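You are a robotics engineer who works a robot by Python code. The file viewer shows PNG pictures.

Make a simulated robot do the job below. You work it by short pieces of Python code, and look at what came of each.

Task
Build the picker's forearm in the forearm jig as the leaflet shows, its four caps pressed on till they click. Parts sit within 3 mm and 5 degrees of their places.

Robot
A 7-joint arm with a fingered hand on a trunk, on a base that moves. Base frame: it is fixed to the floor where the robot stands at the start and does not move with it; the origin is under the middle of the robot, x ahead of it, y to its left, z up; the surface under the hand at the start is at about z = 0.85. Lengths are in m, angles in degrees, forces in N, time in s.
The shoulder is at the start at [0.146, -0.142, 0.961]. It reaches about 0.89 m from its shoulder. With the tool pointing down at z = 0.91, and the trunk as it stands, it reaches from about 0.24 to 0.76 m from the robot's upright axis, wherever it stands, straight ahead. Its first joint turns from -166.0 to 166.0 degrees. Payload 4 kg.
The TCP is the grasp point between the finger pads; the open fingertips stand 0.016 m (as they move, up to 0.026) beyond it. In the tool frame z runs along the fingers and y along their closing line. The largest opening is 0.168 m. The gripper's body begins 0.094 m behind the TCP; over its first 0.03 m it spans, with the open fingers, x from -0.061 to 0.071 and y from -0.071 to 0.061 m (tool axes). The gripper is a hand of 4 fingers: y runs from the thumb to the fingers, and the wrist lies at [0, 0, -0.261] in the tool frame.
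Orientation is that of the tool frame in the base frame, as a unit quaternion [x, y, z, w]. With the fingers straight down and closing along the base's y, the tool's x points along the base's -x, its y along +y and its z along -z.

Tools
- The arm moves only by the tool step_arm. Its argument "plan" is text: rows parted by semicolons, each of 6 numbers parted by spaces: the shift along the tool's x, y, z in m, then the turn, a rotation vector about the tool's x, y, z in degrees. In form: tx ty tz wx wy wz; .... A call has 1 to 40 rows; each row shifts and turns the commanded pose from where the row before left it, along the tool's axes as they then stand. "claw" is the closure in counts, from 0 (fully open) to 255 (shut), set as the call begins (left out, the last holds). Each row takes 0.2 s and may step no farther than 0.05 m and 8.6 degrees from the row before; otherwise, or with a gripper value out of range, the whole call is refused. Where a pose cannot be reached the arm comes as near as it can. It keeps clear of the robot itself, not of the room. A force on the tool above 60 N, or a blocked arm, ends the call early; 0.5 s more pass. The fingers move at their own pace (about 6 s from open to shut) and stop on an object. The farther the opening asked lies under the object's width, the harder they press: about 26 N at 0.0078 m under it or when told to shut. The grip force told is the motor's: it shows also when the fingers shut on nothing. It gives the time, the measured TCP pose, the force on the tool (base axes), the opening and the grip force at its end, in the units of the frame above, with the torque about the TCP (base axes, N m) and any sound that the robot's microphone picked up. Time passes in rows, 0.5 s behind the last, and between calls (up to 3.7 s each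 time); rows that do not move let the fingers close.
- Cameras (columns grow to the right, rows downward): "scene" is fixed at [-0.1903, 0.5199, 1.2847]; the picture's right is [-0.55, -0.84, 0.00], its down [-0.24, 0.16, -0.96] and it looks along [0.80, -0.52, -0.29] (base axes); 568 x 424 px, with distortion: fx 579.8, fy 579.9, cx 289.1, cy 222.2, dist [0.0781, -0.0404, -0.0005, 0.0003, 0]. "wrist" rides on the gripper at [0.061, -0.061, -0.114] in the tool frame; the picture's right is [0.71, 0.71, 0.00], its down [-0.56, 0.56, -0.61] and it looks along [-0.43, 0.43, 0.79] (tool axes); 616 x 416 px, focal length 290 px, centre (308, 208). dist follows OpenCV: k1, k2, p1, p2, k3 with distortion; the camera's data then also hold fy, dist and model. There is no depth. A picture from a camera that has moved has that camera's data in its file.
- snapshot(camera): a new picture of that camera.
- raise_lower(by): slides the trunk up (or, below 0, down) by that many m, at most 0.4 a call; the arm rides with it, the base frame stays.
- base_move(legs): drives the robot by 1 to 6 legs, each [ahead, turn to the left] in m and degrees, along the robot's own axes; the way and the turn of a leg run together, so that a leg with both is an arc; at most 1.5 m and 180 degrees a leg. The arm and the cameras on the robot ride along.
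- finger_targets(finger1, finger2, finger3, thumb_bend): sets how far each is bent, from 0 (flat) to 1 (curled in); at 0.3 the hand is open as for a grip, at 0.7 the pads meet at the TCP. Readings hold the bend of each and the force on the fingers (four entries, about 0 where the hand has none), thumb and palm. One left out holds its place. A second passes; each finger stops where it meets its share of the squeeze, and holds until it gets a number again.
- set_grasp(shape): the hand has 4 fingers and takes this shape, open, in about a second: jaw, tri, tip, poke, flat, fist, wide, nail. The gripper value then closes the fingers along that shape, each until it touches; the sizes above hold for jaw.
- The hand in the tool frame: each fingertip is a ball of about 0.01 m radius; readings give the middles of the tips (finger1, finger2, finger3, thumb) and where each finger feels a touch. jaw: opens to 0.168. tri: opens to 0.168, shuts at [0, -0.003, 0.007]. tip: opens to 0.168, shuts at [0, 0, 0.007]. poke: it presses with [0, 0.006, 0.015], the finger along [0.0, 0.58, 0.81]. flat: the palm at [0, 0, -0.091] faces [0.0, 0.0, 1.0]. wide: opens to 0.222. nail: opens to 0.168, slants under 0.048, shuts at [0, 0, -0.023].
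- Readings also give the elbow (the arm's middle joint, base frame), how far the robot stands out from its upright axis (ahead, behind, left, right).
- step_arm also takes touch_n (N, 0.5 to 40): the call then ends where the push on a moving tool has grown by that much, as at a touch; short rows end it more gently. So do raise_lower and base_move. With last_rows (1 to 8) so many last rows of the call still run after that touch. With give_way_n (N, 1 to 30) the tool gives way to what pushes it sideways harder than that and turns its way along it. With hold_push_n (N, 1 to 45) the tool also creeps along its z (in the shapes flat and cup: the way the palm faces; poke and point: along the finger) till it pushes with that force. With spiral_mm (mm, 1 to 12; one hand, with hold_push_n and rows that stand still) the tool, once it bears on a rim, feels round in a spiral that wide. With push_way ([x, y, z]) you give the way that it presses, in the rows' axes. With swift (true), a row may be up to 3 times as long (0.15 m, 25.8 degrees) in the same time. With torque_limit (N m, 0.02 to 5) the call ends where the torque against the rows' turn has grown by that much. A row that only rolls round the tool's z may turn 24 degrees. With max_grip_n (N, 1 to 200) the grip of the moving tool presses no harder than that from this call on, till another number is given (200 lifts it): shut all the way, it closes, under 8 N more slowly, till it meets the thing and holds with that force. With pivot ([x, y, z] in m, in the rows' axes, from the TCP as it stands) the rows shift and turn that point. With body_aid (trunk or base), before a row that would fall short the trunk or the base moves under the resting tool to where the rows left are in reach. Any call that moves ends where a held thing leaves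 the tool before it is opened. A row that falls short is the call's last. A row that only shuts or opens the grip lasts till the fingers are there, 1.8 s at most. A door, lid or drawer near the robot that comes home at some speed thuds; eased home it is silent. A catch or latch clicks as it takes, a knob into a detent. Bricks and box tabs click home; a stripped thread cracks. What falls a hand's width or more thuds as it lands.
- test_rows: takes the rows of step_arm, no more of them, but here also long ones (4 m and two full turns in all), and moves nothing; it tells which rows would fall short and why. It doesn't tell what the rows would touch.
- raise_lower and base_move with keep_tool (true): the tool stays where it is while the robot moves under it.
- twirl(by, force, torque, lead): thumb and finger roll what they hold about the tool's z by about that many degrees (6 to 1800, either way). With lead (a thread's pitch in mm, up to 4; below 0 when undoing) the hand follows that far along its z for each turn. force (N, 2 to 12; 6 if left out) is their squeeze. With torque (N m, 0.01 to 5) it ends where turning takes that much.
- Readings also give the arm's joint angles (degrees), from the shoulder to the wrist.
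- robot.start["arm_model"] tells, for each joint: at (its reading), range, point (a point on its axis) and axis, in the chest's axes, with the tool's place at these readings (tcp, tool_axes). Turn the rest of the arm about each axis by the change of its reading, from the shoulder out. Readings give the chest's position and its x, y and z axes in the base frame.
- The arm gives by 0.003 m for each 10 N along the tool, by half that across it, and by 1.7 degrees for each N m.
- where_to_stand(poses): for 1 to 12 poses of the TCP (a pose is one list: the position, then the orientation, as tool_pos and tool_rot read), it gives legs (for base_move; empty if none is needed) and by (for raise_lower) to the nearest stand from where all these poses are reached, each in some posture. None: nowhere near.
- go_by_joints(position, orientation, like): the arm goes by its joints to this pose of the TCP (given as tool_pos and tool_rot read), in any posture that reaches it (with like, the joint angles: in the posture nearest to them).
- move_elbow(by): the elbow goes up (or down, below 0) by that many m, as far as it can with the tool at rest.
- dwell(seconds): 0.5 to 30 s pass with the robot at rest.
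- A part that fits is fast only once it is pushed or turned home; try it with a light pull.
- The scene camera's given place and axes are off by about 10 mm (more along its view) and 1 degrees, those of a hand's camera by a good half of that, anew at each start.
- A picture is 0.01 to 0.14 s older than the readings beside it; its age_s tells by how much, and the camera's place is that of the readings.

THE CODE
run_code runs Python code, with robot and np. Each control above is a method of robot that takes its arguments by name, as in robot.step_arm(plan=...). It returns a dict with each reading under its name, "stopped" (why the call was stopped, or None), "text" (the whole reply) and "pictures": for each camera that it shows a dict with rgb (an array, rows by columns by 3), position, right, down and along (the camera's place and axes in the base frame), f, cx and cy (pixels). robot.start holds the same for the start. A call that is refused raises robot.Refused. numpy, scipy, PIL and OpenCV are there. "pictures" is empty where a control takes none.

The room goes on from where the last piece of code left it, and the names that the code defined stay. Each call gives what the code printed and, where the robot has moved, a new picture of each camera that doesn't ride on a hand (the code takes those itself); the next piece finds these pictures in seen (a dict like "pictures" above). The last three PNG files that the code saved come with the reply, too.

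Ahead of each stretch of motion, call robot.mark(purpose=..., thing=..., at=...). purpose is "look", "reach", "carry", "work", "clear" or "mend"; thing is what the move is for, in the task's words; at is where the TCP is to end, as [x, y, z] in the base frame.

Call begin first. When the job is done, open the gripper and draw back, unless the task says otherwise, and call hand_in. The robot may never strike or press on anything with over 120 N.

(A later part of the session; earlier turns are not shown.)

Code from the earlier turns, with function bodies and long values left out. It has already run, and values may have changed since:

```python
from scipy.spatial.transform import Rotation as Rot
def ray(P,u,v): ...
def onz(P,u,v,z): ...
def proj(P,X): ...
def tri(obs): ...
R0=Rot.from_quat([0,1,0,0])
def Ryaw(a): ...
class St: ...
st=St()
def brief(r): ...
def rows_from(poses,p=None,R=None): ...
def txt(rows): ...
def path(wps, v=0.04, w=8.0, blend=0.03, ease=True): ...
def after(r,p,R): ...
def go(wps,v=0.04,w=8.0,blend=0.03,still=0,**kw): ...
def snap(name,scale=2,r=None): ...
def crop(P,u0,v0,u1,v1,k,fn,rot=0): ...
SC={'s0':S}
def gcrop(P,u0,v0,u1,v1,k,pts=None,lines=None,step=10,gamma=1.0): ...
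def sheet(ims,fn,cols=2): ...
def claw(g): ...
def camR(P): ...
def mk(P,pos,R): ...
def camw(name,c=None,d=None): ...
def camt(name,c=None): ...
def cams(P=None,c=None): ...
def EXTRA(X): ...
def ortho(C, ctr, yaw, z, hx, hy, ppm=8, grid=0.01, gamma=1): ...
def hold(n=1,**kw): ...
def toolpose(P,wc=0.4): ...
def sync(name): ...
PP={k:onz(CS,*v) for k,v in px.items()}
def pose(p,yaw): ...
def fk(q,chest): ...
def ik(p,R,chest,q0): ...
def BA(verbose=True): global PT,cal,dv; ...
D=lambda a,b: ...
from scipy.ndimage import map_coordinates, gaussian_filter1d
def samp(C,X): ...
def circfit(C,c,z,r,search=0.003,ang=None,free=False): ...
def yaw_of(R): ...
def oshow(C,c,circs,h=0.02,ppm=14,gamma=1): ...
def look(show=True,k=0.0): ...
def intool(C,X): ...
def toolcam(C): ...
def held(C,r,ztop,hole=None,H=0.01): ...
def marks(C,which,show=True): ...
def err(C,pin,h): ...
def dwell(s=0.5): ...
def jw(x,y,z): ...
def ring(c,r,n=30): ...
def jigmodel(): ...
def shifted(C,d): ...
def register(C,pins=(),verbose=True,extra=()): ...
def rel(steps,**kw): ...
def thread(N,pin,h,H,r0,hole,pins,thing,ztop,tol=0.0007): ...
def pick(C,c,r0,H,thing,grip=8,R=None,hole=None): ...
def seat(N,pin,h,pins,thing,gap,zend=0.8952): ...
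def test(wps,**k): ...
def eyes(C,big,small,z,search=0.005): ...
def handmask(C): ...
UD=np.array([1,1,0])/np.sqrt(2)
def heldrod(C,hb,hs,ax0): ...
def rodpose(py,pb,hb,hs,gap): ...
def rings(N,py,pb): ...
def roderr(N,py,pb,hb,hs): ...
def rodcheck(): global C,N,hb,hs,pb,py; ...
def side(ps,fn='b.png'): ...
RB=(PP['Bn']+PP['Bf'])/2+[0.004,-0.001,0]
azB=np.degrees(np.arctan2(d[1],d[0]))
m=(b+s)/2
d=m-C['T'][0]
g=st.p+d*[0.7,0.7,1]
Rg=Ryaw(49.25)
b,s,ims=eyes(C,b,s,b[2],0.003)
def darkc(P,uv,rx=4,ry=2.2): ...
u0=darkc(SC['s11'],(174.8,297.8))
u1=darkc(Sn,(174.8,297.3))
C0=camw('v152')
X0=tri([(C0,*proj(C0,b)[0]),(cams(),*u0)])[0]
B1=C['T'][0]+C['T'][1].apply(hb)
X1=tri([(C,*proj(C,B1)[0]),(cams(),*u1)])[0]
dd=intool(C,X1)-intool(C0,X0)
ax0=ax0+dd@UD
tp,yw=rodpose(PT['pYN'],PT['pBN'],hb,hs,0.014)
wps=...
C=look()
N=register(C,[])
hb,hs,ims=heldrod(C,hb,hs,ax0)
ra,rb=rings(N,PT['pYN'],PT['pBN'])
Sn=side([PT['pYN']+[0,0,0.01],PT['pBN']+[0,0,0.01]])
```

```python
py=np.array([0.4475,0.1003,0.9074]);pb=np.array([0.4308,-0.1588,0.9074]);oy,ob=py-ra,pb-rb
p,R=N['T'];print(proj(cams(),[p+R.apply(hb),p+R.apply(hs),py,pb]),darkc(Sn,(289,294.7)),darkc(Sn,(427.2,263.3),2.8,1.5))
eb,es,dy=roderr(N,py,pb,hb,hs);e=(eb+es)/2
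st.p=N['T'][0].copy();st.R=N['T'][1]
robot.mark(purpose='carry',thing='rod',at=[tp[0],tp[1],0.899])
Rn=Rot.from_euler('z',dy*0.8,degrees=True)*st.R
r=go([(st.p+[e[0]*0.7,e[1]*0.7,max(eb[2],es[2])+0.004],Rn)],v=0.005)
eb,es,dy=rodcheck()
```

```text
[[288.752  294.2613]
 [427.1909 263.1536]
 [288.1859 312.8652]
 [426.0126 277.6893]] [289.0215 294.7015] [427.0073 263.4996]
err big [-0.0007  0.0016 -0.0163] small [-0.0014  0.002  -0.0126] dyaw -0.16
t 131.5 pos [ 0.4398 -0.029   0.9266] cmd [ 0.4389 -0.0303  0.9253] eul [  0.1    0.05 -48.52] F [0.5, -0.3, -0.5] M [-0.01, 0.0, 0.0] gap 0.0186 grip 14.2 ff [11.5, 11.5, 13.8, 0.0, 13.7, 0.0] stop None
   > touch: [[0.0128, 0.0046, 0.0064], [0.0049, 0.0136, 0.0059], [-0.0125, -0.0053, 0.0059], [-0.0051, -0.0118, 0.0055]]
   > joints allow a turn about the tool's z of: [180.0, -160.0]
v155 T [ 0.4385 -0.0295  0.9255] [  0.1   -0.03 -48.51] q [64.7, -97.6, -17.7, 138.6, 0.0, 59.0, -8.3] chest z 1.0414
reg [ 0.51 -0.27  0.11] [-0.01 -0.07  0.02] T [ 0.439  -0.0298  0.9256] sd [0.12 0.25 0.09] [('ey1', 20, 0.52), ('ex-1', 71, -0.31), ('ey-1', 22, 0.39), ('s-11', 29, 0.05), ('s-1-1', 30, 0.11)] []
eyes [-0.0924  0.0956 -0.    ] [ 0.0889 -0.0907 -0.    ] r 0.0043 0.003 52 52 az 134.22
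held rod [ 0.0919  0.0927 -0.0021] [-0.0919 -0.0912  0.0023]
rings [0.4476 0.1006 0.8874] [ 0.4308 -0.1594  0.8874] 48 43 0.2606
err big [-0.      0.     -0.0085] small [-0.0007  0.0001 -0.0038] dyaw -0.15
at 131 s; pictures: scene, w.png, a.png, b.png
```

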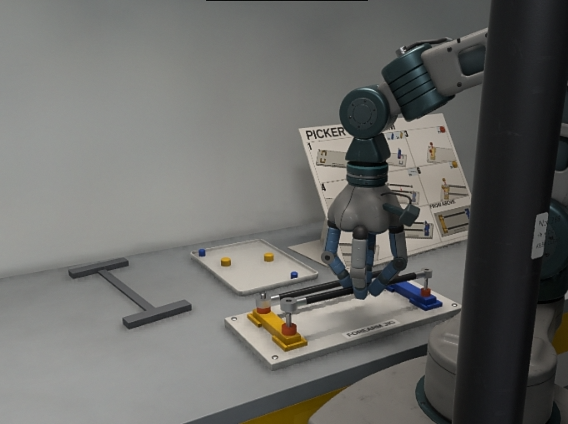

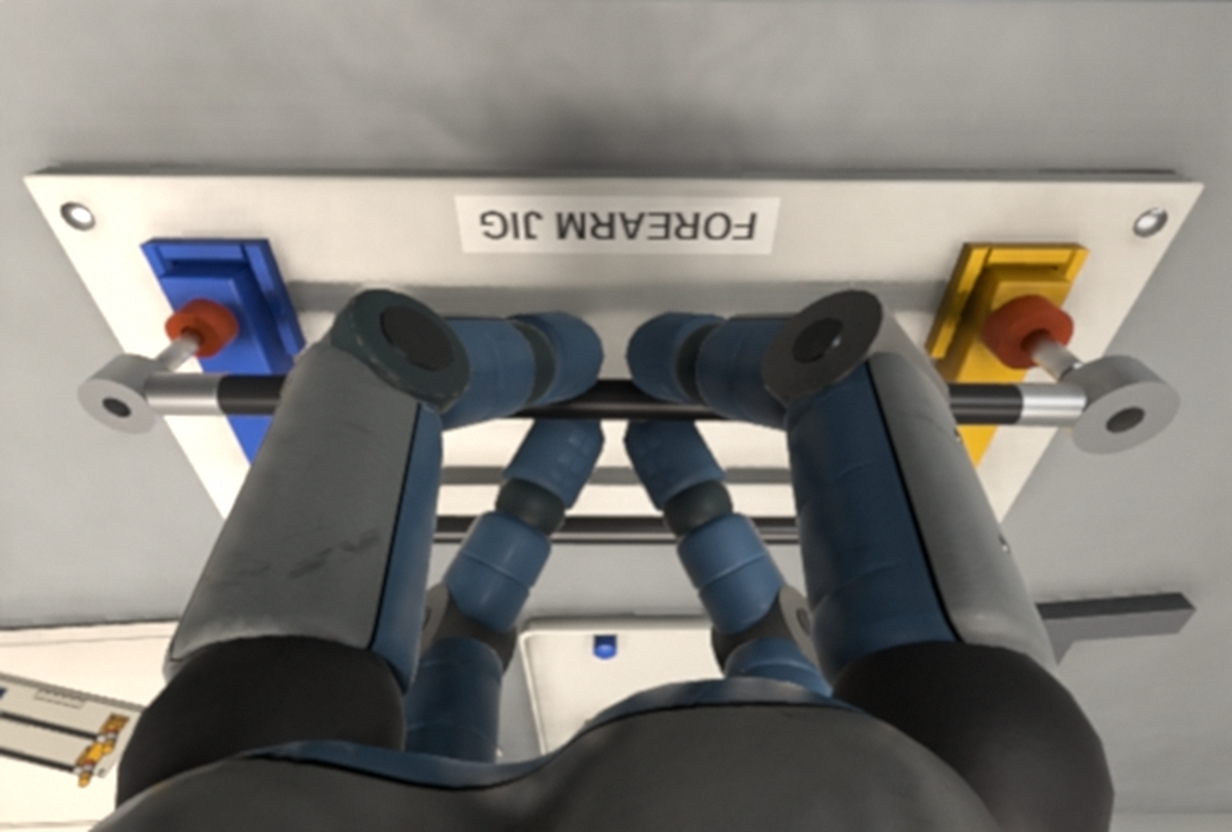

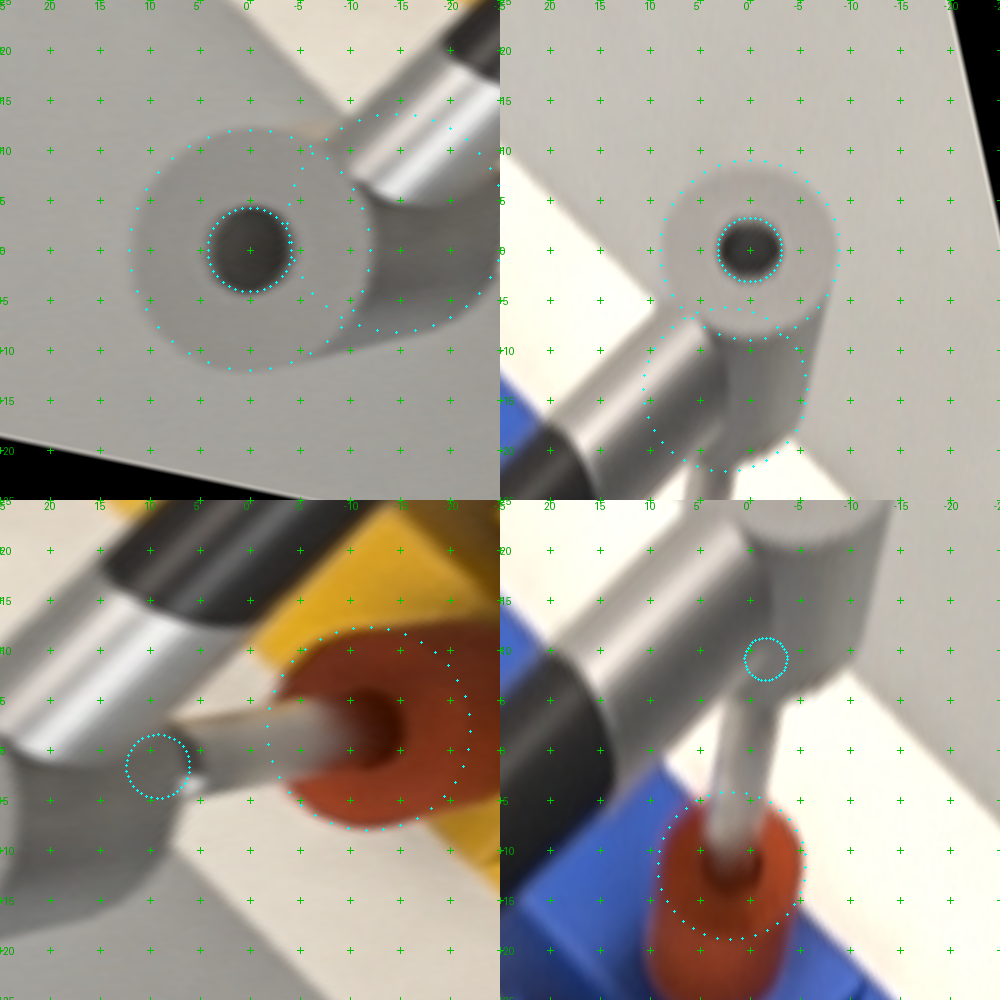

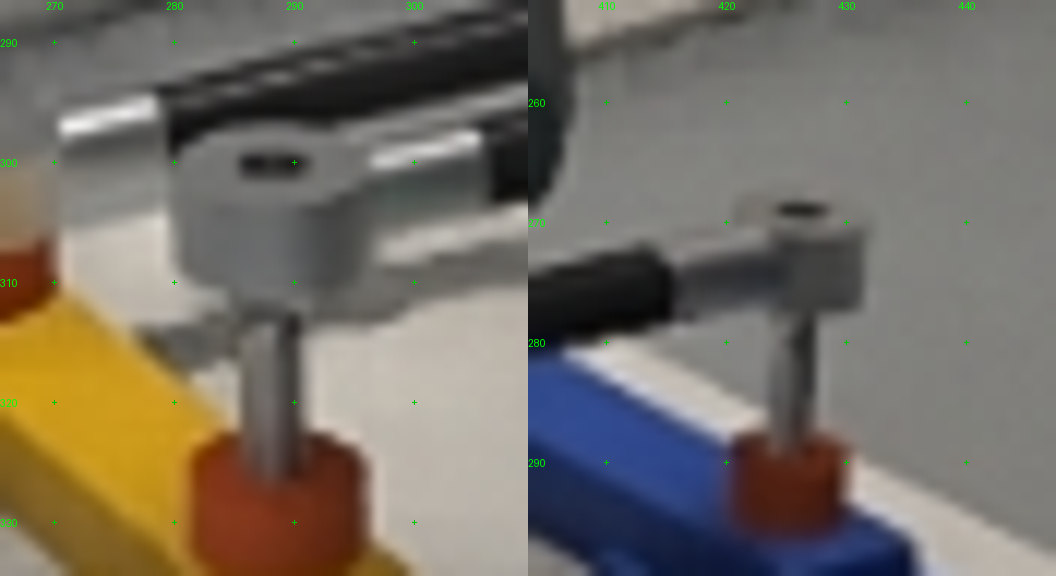

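```python
r=rel([[-0.0003,0,-0.002],[0,0,-0.0015],[0,0,-0.0015],[0,0,-0.0015],[0,0,-0.0015],[0,0,-0.0015],[0,0,-0.002],[0,0,-0.002]],touch_n=3)
eb,es,dy=rodcheck()
```

```text
t 133.6 pos [ 0.4389 -0.0304  0.9115] cmd [ 0.4386 -0.0303  0.9118] eul [  0.1    0.05 -48.52] F [-0.7, 0.3, -0.3] M [-0.02, -0.03, 0.03] gap 0.0187 grip 13.7 ff [11.0, 11.1, 14.3, 0.0, 14.4, 0.0] stop None
   > touch: [[0.0132, 0.0046, 0.0061], [0.0047, 0.0134, 0.0068], [-0.0127, -0.0046, 0.0061], [-0.0048, -0.0132, 0.0058]]
   > joints allow a turn about the tool's z of: [190.0, -160.0]
v156 T [ 0.4384 -0.0303  0.912 ] [  0.16  -0.01 -48.49] q [71.1, -103.2, -12.2, 136.6, 0.0, 55.5, -9.0] chest z 1.041
reg [ 0.31  0.36 -0.06] [-0.   -0.08  0.03] T [ 0.4387 -0.03    0.912 ] sd [0.1  0.25 0.08] [('ey1', 20, 0.41), ('ex-1', 69, -0.42), ('ey-1', 21, 0.28), ('s-11', 30, 0.05), ('s-1-1', 30, 0.14)] []
eyes [-0.0921  0.0939 -0.0002] [ 0.0907 -0.091  -0.0002] r 0.0041 0.0031 45 59 az 134.69
held rod [ 0.0919  0.0927 -0.0007] [-0.0919 -0.0912  0.0011]
rings [0.4473 0.1006 0.8874] [ 0.4309 -0.1599  0.8874] 45 47 0.261
err big [0.0001 0.0001 0.0065] small [-0.0005 -0.0002  0.0088] dyaw -0.13
at 134 s; pictures: scene, w.png, a.png, b.png
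```

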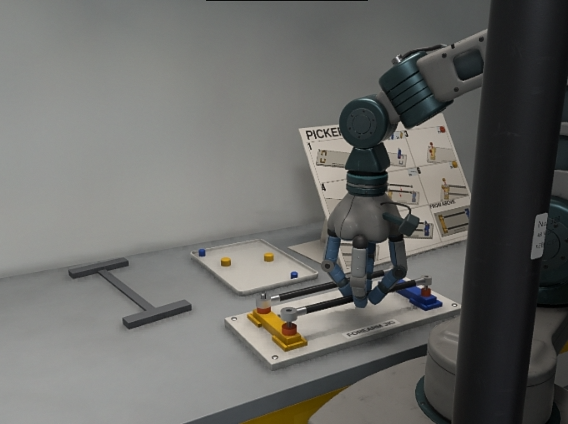

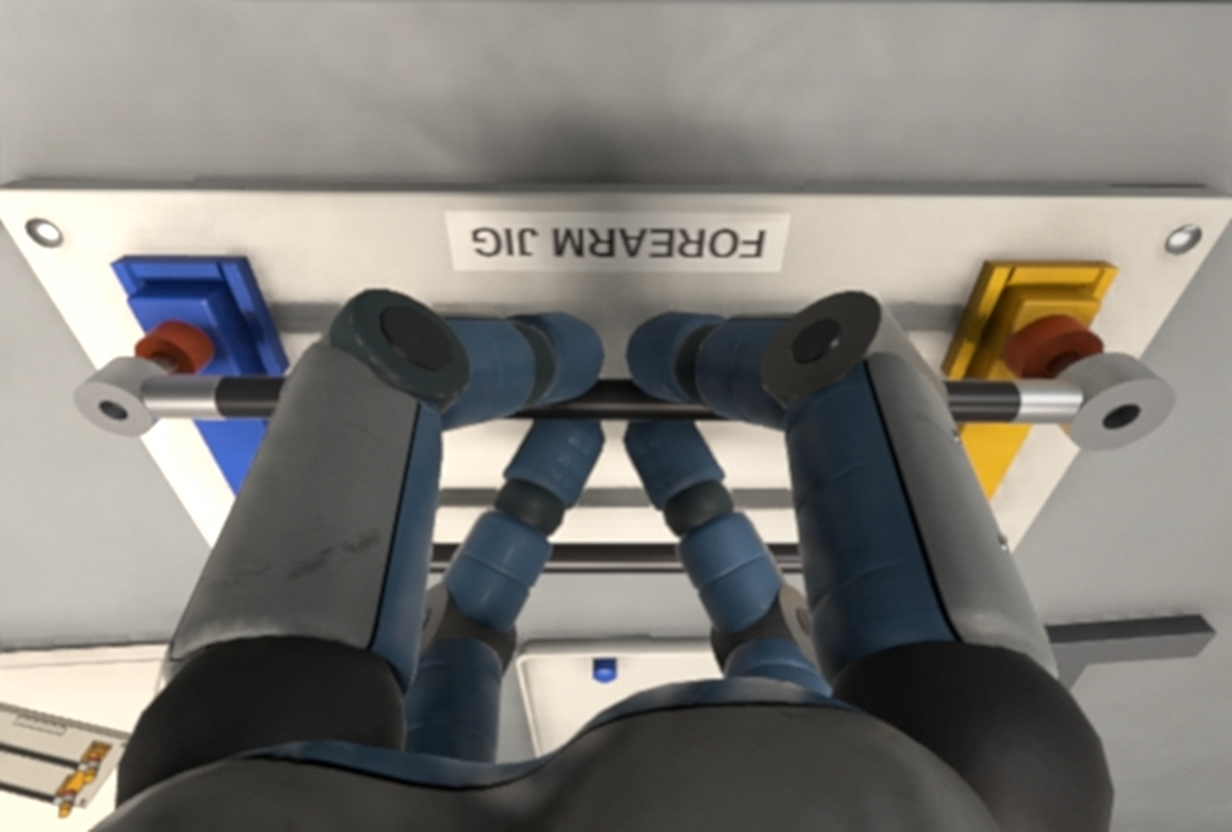

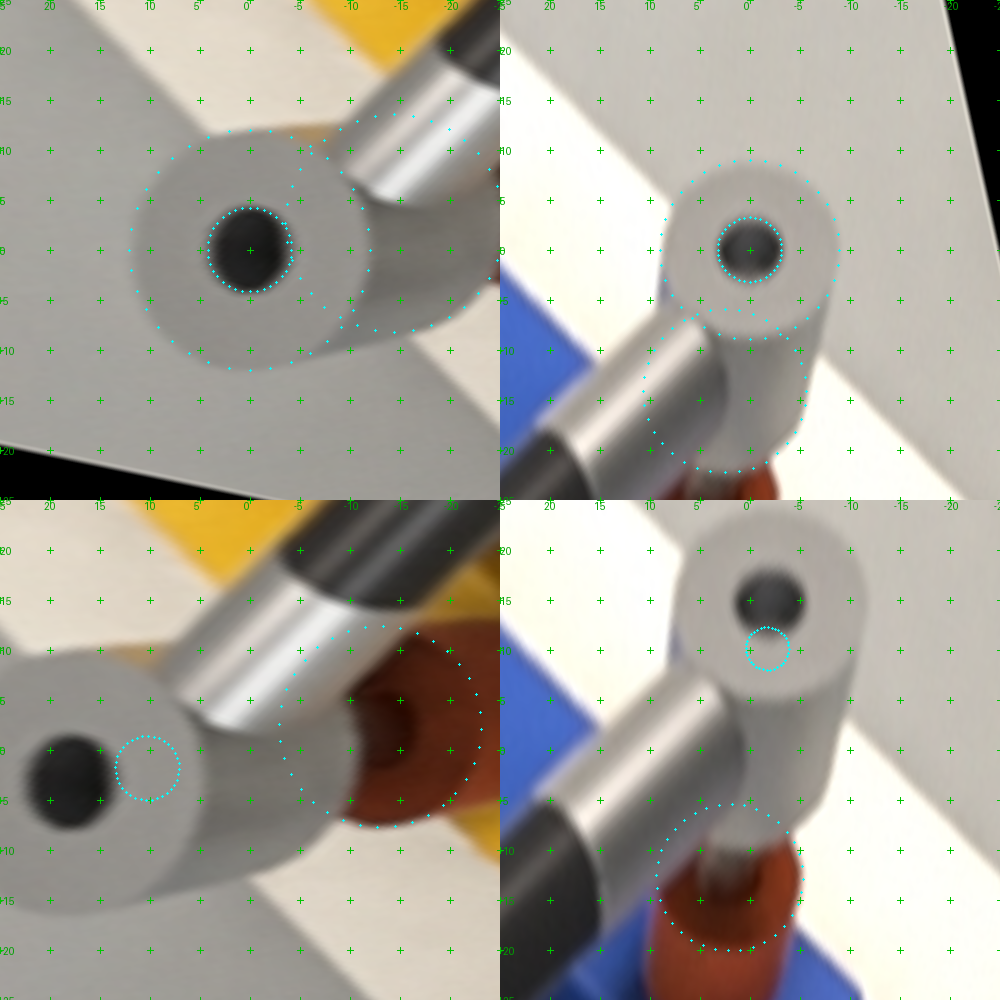

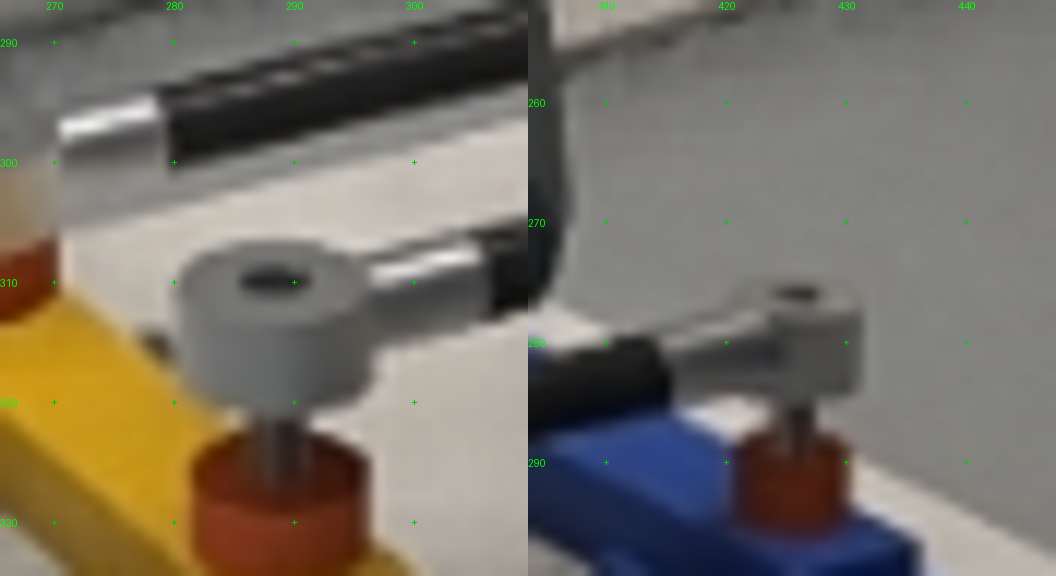

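```python
r=rel([[-0.0001,0,-0.004],[0,0,-0.004],[0,0,-0.003],[0,0,-0.0015]],touch_n=5)
C=look(0);N=register(C,[]);NR2=N
if N['T'][0][2]<0.902:
    st.p=N['T'][0].copy()
    robot.mark(purpose='clear',thing='rod',at=[st.p[0],st.p[1],0.94])
    r=hold(1,claw=claw(0.036));CR2=look(0);NR2=register(CR2,[])
    side([PT['pYN'],PT['pBN']])
    Y=np.array([0.792,0.025,0.865])
    wps=[([st.p[0],st.p[1],0.95],st.R),([Y[0]-0.03,Y[1]-0.005,0.925],Ryaw(-48.6)),([Y[0],Y[1],0.91],Ryaw(-48.6)),([Y[0],Y[1],0.89],Ryaw(-48.6))]
    robot.mark(purpose='reach',thing='yellow cap',at=[Y[0],Y[1],0.89])
    r=go(wps,v=0.03)
    C=look(k=0.5);c,rr,n=circfit(C,Y,0.865,0.01,search=0.005,free=True);print(c,rr,n,intool(C,c))
    oshow(C,c,[(c,rr),(c-[0,0,0.012],rr)],h=0.04,ppm=10).save('a.png')
```

```text
t 135.2 pos [ 0.4374 -0.0288  0.8989] cmd [ 0.4374 -0.0288  0.8989] eul [  0.05  -0.1  -48.52] F [0.8, -0.2, 1.9] M [-0.05, -0.02, -0.04] gap 0.0189 grip 14.2 ff [11.2, 11.5, 14.9, 0.1, 15.1, 0.0] stop stopped in row 4: the force on the tool changed by as much as was asked; the commanded pose now lies on the row's line, as far along as the tool got
   > touch: [[0.0114, 0.0052, 0.0062], [0.0053, 0.0133, 0.0061], [-0.0135, -0.0054, 0.0054], [-0.0053, -0.0126, 0.0064]]
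   > joints allow a turn about the tool's z of: [190.0, -160.0]
   > stopped in row 4: the force on the tool changed by as much as was asked; the commanded pose now lies on the row's line, as far along as the tool got
v157 T [ 0.4374 -0.0282  0.8988] [  0.12  -0.06 -48.47] q [70.7, -103.2, -11.0, 138.2, 0.1, 52.7, -8.8] chest z 1.041
reg [ 0.93 -1.2   1.36] [-0.04 -0.1   0.03] T [ 0.4383 -0.0294  0.9001] sd [0.09 0.25 0.08] [('ey1', 19, 0.35), ('ex-1', 65, -0.32), ('ey-1', 21, 0.19), ('s-11', 21, 0.02), ('s-1-1', 17, 0.12)] []
t 136.2 pos [ 0.4374 -0.0288  0.8985] cmd [ 0.4383 -0.0294  0.9001] eul [  0.1    0.05 -48.52] F [0.2, -0.1, 0.1] M [-0.02, 0.0, 0.03] gap 0.039 grip 0.0 ff [0.0, 0.1, 0.0, 0.0, 0.0, 0.0] stop None
   > mean force: [0.02, 0.12, 1.01]
   > joints allow a turn about the tool's z of: [190.0, -160.0]
v158 T [ 0.4373 -0.0282  0.8983] [  0.15   0.05 -48.46] q [70.7, -103.1, -10.9, 138.2, 0.0, 52.6, -8.8] chest z 1.041
reg [ 1.   -1.6   1.51] [-0.02 -0.04  0.1 ] T [ 0.4383 -0.0298  0.8999] sd [0.11 0.29 0.11] [('ey1', 14, 0.38), ('ex-1', 65, -0.26), ('ey-1', 15, 0.03), ('s-11', 20, 0.14)] []
t 139.6 pos [0.7913 0.0257 0.8904] cmd [0.792 0.025 0.89 ] eul [ -0.05   0.1  -48.52] F [-0.4, -0.3, 0.5] M [-0.01, 0.02, -0.04] gap 0.0384 grip 0.0 ff [0.1, 0.0, 0.1, 0.1, 0.1, 0.0] stop None
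   > joints allow a turn about the tool's z of: [200.0, -140.0]
v159 T [0.7924 0.0251 0.8906] [ -0.02   0.08 -48.52] q [35.5, -49.6, 42.7, 65.9, -0.3, 71.4, -27.0] chest z 1.0424
[0.7928 0.0254 0.865 ] 0.009791074668800704 52 [-0.0001  0.0006  0.0256]
at 140 s; pictures: scene, b.png, w.png, a.png
```

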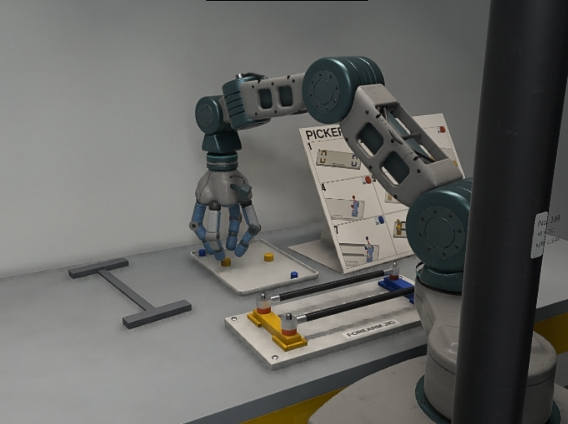

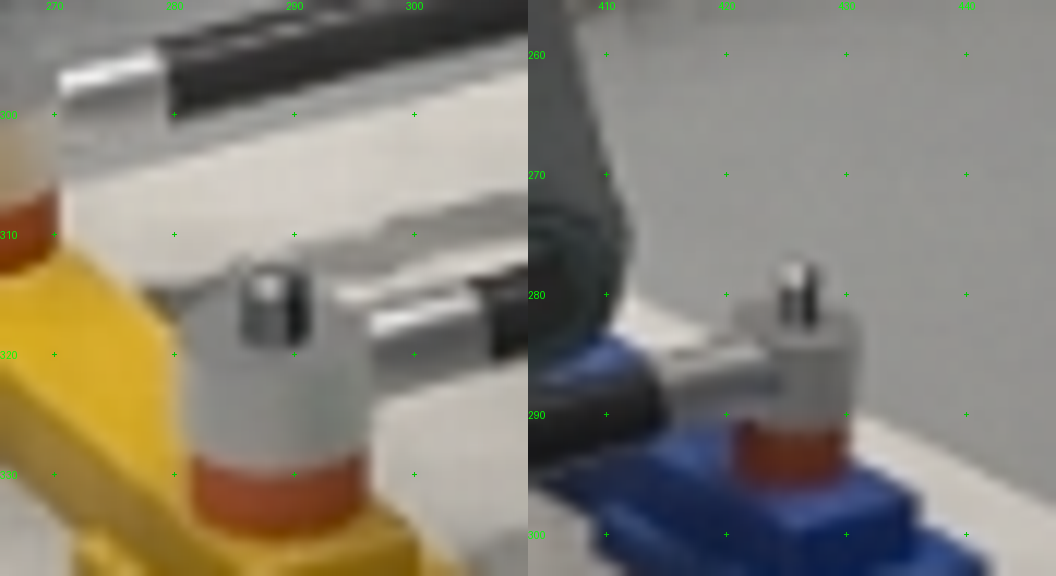

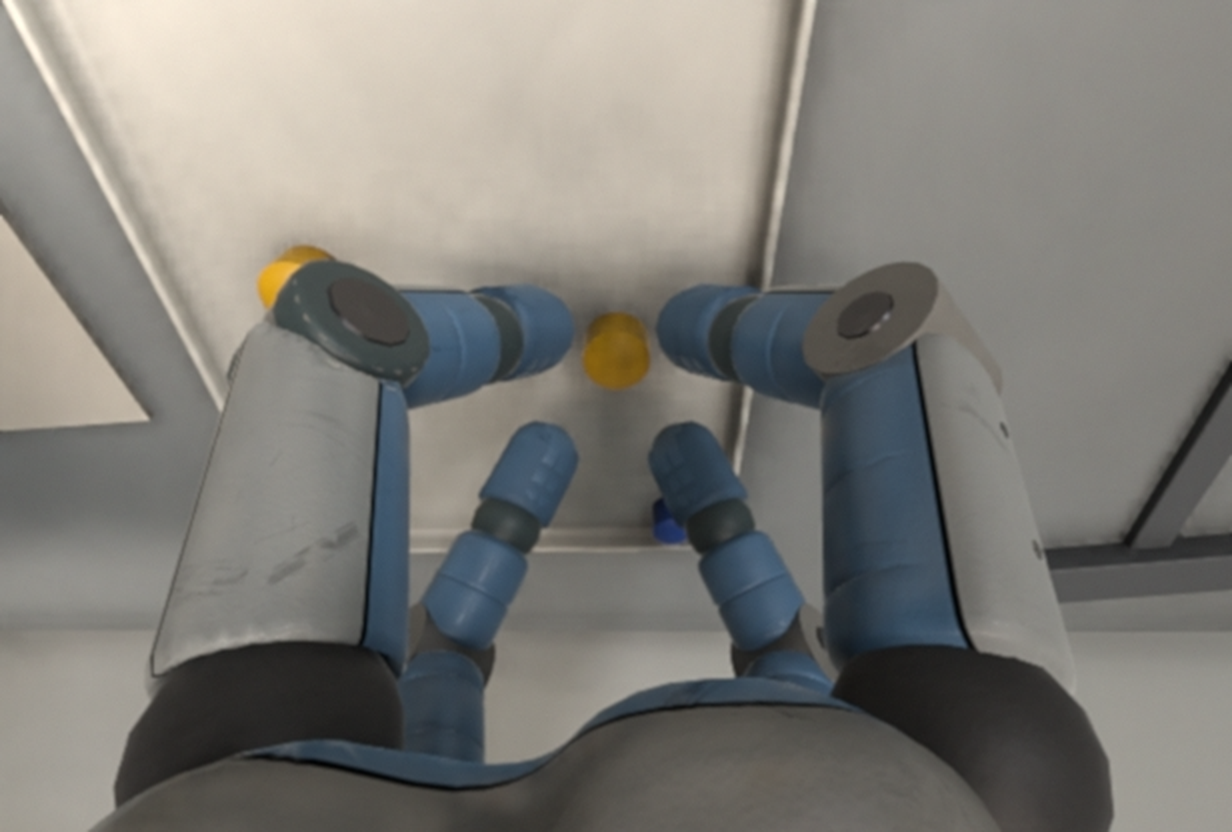

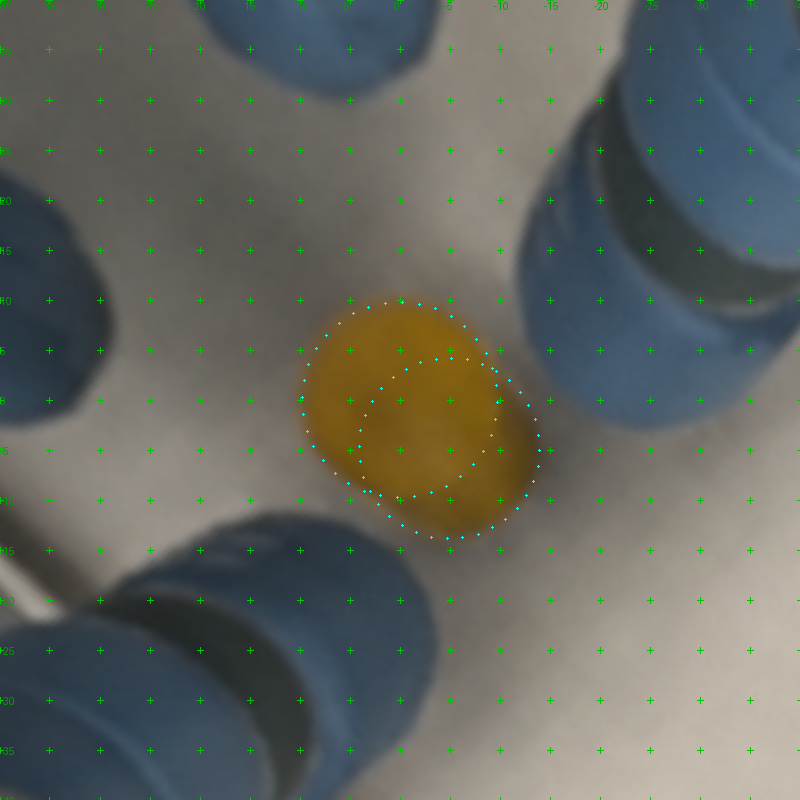

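```python
def pickcap(C,c,r0,thing,grip=12,ztop=0.0066):
    d=c-C['T'][0];n=np.hypot(*d[:2]);k=max(0.55,(n-0.0012)/n);st.p=C['T'][0].copy();g=st.p+[k*d[0],k*d[1],d[2]+ztop]
    robot.mark(purpose='reach',thing=thing,at=g.tolist())
    r=go([(g+[0,0,0.009],st.R),(g,st.R)],v=0.007,blend=0.004,touch_n=3,claw=claw(2*r0+0.009))
    if r['stopped']: st.p[:2]=g[:2]
    C=look(0);c,rr,n=circfit(C,c,c[2],r0,free=True);t=intool(C,c);print(c,rr,n,t)
    h,a=held(C,r0,ztop,H=0.012)
    ok=np.abs(t[:2]).max()<0.002 and abs(t[2]-ztop)<0.002
    if ok: r=hold(1,claw=claw(2*r0-0.008),max_grip_n=grip);print(r['fingertips'])
    C=look();h,im=held(C,r0,ztop,H=0.012);sheet([a,im],'a.png');return ok,C,c,h
ok,C,c,h0=pickcap(C,c,0.01,'yellow cap')
```

```text
t 141.0 pos [0.7926 0.0244 0.8725] cmd [0.7926 0.0252 0.8716] eul [  0.1    0.05 -48.52] F [0.4, -0.5, 2.8] M [0.04, 0.0, -0.01] gap 0.0305 grip 0.1 ff [1.7, 0.3, 0.8, 0.1, 0.0, 0.1] stop None
   > touch: [[0.0232, -0.0006, 0.0184], -, [-0.0235, -0.0017, 0.0179], -]
   > joints allow a turn about the tool's z of: [200.0, -140.0]
v160 T [0.793  0.0251 0.8716] [  0.14   0.02 -48.5 ] q [35.9, -49.9, 44.4, 67.2, -0.2, 68.4, -27.1] chest z 1.0424
[0.7931 0.0262 0.865 ] 0.010152098215209338 53 [0.0008 0.0008 0.0066]
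held outer [-0.0008  0.0008 -0.0066] r 0.0101 n 50
t 142.5 pos [0.7926 0.023  0.8699] cmd [0.7926 0.0252 0.8716] eul [  0.1    0.05 -48.52] F [-0.1, 0.0, 1.0] M [0.0, 0.03, 0.0] gap 0.0208 grip 12.0 ff [10.9, 9.8, 10.4, 0.0, 9.2, 0.0] stop None
   > mean force: [-0.05, 0.28, 2.38]
   > touch: [[0.0107, 0.0003, 0.0059], [0.0006, 0.0095, 0.0048], [-0.0097, -0.0001, 0.0057], [-0.0001, -0.0092, 0.0051]]
   > joints allow a turn about the tool's z of: [200.0, -140.0]
[[0.0169, -0.0005, 0.0043], [-0.0001, 0.0172, 0.0053], [-0.0173, 0.0006, 0.0046], [-0.0001, -0.0171, 0.0039]]
v161 T [0.7923 0.0241 0.8699] [  0.11   0.05 -48.46] q [35.9, -50.0, 44.4, 67.3, -0.2, 68.3, -27.0] chest z 1.0423
held outer [ 0.0019  0.0011 -0.0066] r 0.0100 n 15
at 143 s; pictures: scene, w.png, a.png
```

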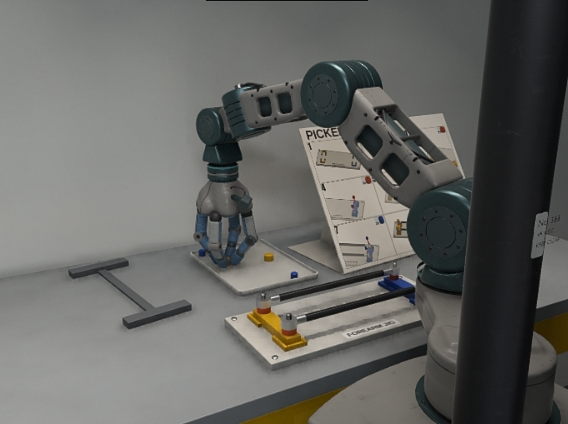

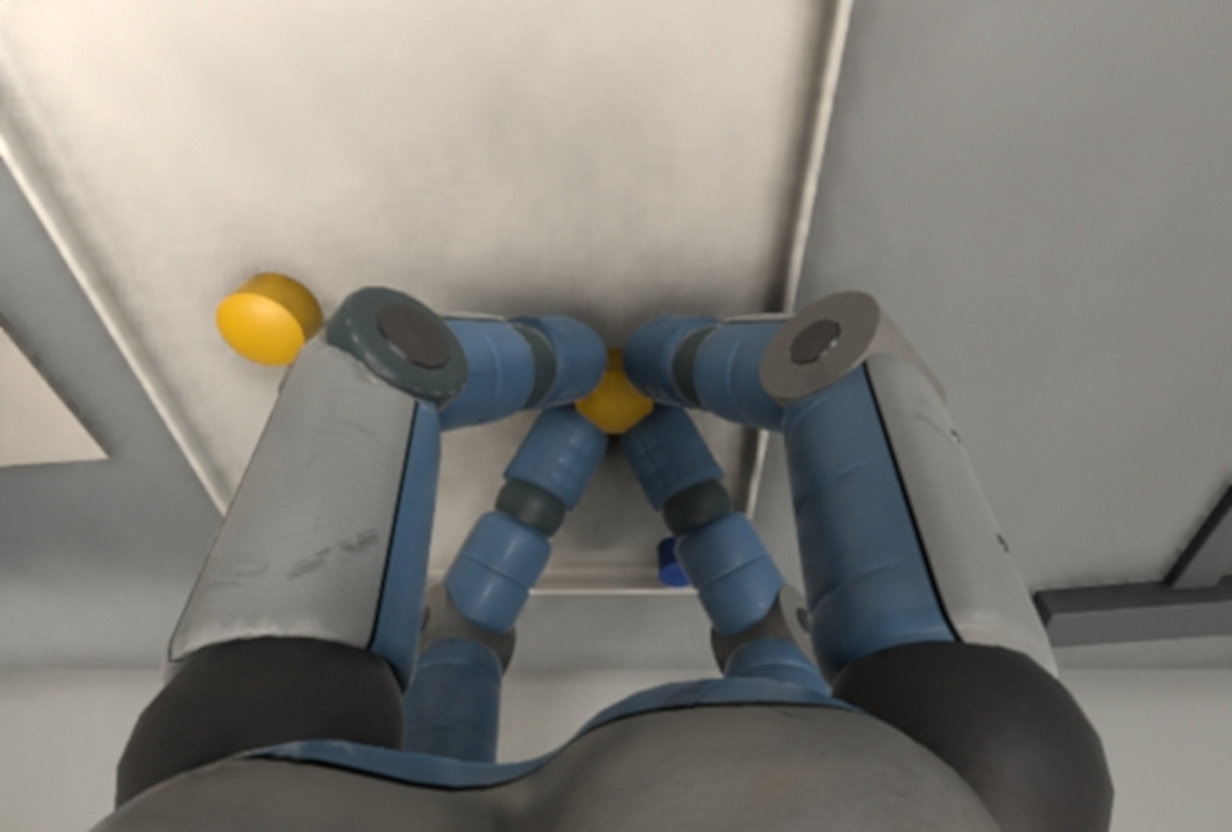

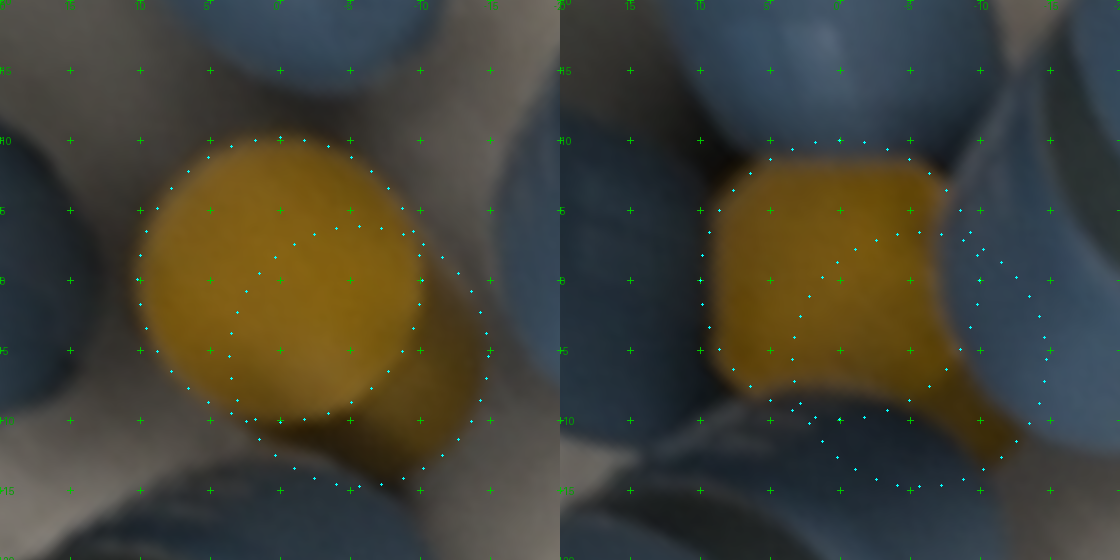

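```python
def capshow(C,h,r0):
    Q=toolcam(C);c=R0.apply(h);return oshow(Q,c,[(c,r0),(c-[0,0,0.012],r0)],gamma=0.7)
h=np.array([-0.0004,0.0001,0.0047])
PT['pYN'][:2]=[0.4475,0.1004];PT['pYF'][:2]=[0.5274,0.0952];PT['pBN'][:2]=[0.4308,-0.1588];PT['pBF'][:2]=[0.5106,-0.1640]
pin=PT['pYF'];yw=-48.6;tp=pin-Ryaw(yw).apply(h*[1,1,0]);tp[2]=0.958
st.p=np.array([0.7926,0.0245,0.8702]);st.R=st.R*Rot.from_rotvec(0.5*(st.R.inv()*C['T'][1]).as_rotvec())
robot.mark(purpose='carry',thing='yellow cap',at=tp.tolist())
r=go([([st.p[0],st.p[1],0.92],st.R),([tp[0]+0.012,tp[1]-0.003,0.972],Ryaw(yw)),(tp,Ryaw(yw))],v=0.03,still=1)
C=look();N=register(C,['pYN']);mm=marks(N,['pYN','pYF'],0);print(circfit(N,pin,0.8994,0.012,free=True))
sheet([capshow(C,h,0.01),oshow(N,pin,[(pin,0.003),(pin-[0,0,0.008],0.012)]),oshow(N,PT['pYN'],[(PT['pYN'],0.003),(PT['pYN']-[0,0,0.008],0.012)])],'a.png',3);e=err(N,pin,h+[0,0,0.012])
```

```text
t 145.3 pos [0.5274 0.0986 0.9572] cmd [0.5271 0.0954 0.958 ] eul [  0.05  -0.1  -48.52] F [0.1, -0.4, -1.0] M [-0.01, -0.01, 0.01] gap 0.0208 grip 12.3 ff [10.3, 9.5, 10.2, 0.0, 9.1, 0.0] stop None
   > touch: [[0.0095, -0.0006, 0.0052], [0.0004, 0.01, 0.0055], [-0.0099, -0.0001, 0.005], [-0.0009, -0.0105, 0.0048]]
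   > joints allow a turn about the tool's z of: [170.0, -170.0]
v162 T [0.5264 0.0984 0.9567] [  0.19  -0.09 -48.48] q [47.1, -90.7, 0.8, 113.3, 0.3, 65.7, 2.2] chest z 1.0406
reg [ 0.97 -0.94  1.18] [0.04 0.01 0.  ] T [0.5273 0.0975 0.9579] sd [0.17 0.26 0.65] [('ex1', 4, -0.04), ('ey1', 24, 0.24)] [('pYN', 51, [-0.7, 0.1])]
pYN [0.4475 0.1007 0.9074] 0.003 51
pYF [0.5264 0.0964 0.9074] 0.003 35
(array([0.528 , 0.0951, 0.8994]), np.float64(0.012138160889974076), 35)
err [-0.0003 -0.0021 -0.0338]
at 145 s; pictures: scene, w.png, a.png
```

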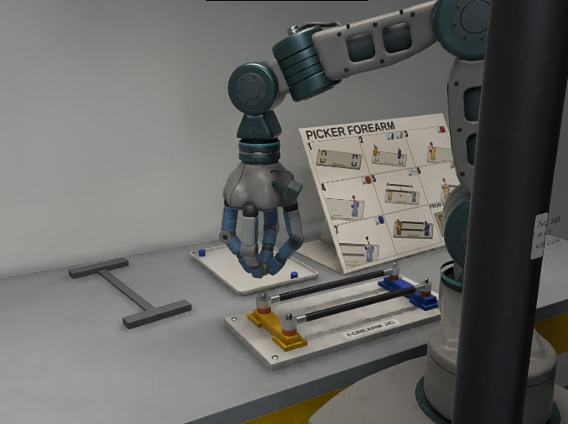

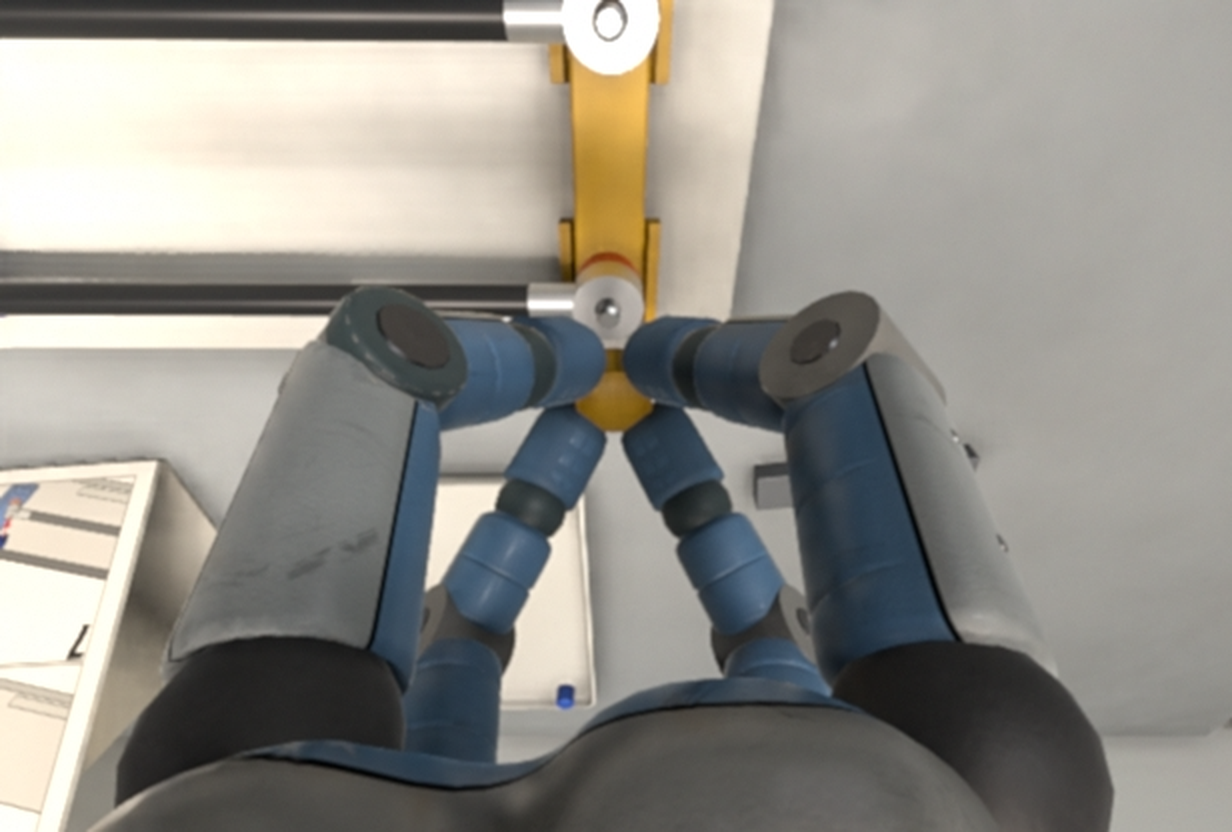

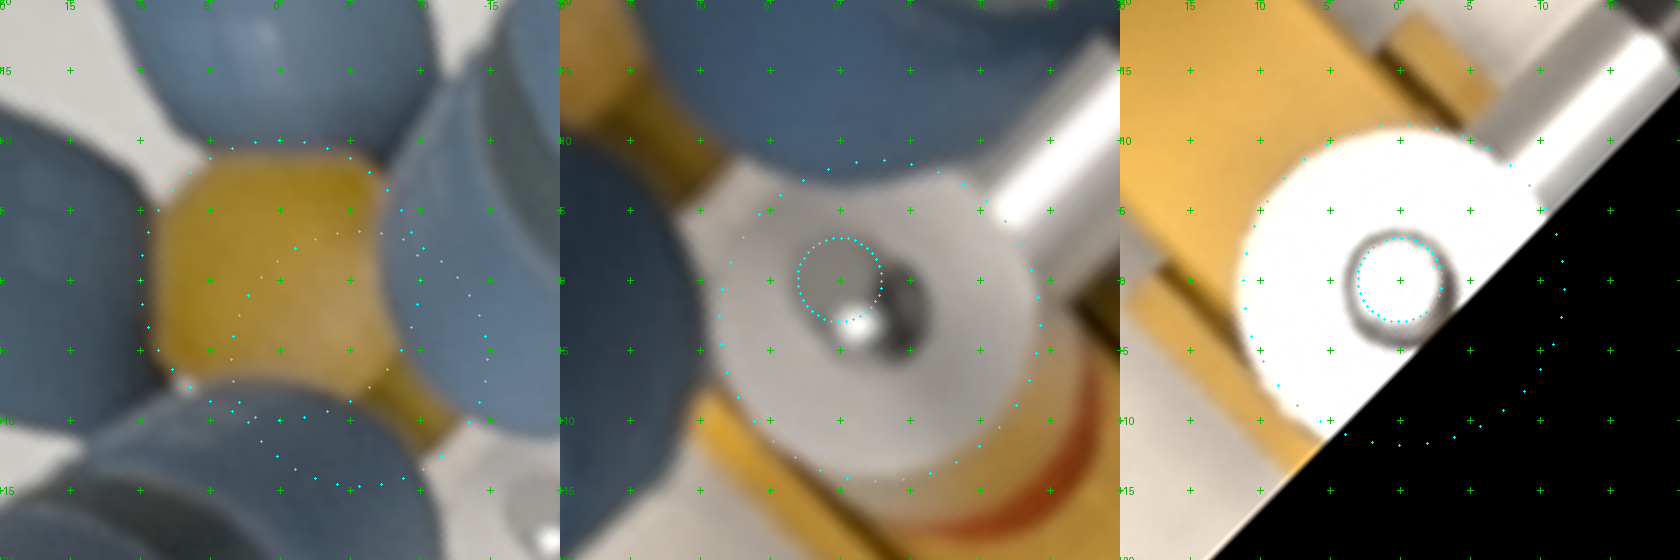

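```python
PT['pYN'][:2]=[0.4475,0.1007];PT['pYF'][:2]=[0.5273,0.0952];pin=PT['pYF']
N=register(C,['pYN']);e=err(N,pin,h+[0,0,0.012]);st.p=N['T'][0].copy();st.R=N['T'][1]
robot.mark(purpose='carry',thing='yellow cap',at=[pin[0],pin[1],0.927])
r=go([(st.p+[e[0]*0.6,e[1]*0.6,-0.012],st.R),(st.p+[e[0]*0.6,e[1]*0.6,e[2]+0.0045],st.R)],v=0.008,blend=0.004)
def capcheck(pins,pin,h):
    C=look();N=register(C,pins);e=err(N,pin,h+[0,0,0.012]);p,R=N['T'];Sn=robot.snapshot(camera='scene')['pictures']['scene'];q=proj(cams(),pin)[0]
    gcrop(Sn,*np.round(q-[25,25]),*np.round(q+[25,25]),14,gamma=0.7,pts=proj(cams(),[pin,p+R.apply(h+[0,0,0.012]),p+R.apply(h)])).save('b.png');return C,N,e
C,N,e=capcheck(['pYN'],pin,h)
```

```text
reg [ 0.98 -0.78  0.96] [0.02 0.   0.01] T [0.5274 0.0976 0.9577] sd [0.16 0.21 0.59] [('ex1', 4, 0.01), ('ey1', 24, 0.17)] [('pYN', 51, [-0.34, 0.06])]
err [-0.0005 -0.0022 -0.0336]
t 146.6 pos [0.525  0.0971 0.9294] cmd [0.5271 0.0963 0.9286] eul [  0.     0.   -48.77] F [-0.2, -0.4, 0.3] M [-0.02, 0.01, -0.02] gap 0.0208 grip 11.9 ff [10.2, 9.5, 10.2, 0.1, 9.0, 0.0] stop None
   > touch: [[0.01, -0.0003, 0.005], [-0.0003, 0.0102, 0.0051], [-0.0099, 0.0007, 0.0049], [-0.0001, -0.0099, 0.0051]]
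   > joints allow a turn about the tool's z of: [170.0, -170.0]
v163 T [0.5254 0.0967 0.9298] [ -0.01  -0.01 -48.75] q [47.6, -90.9, 3.1, 116.6, 0.0, 60.4, 2.3] chest z 1.0406
reg [ 1.54 -0.97  0.62] [ 0.01 -0.    0.01] T [0.527  0.0957 0.9304] sd [0.13 0.16 0.67] [('ey1', 21, 0.1)] [('pYN', 44, [-0.13, 0.05])]
err [-0.     -0.0003 -0.0063]
at 147 s; pictures: scene, w.png, b.png
```

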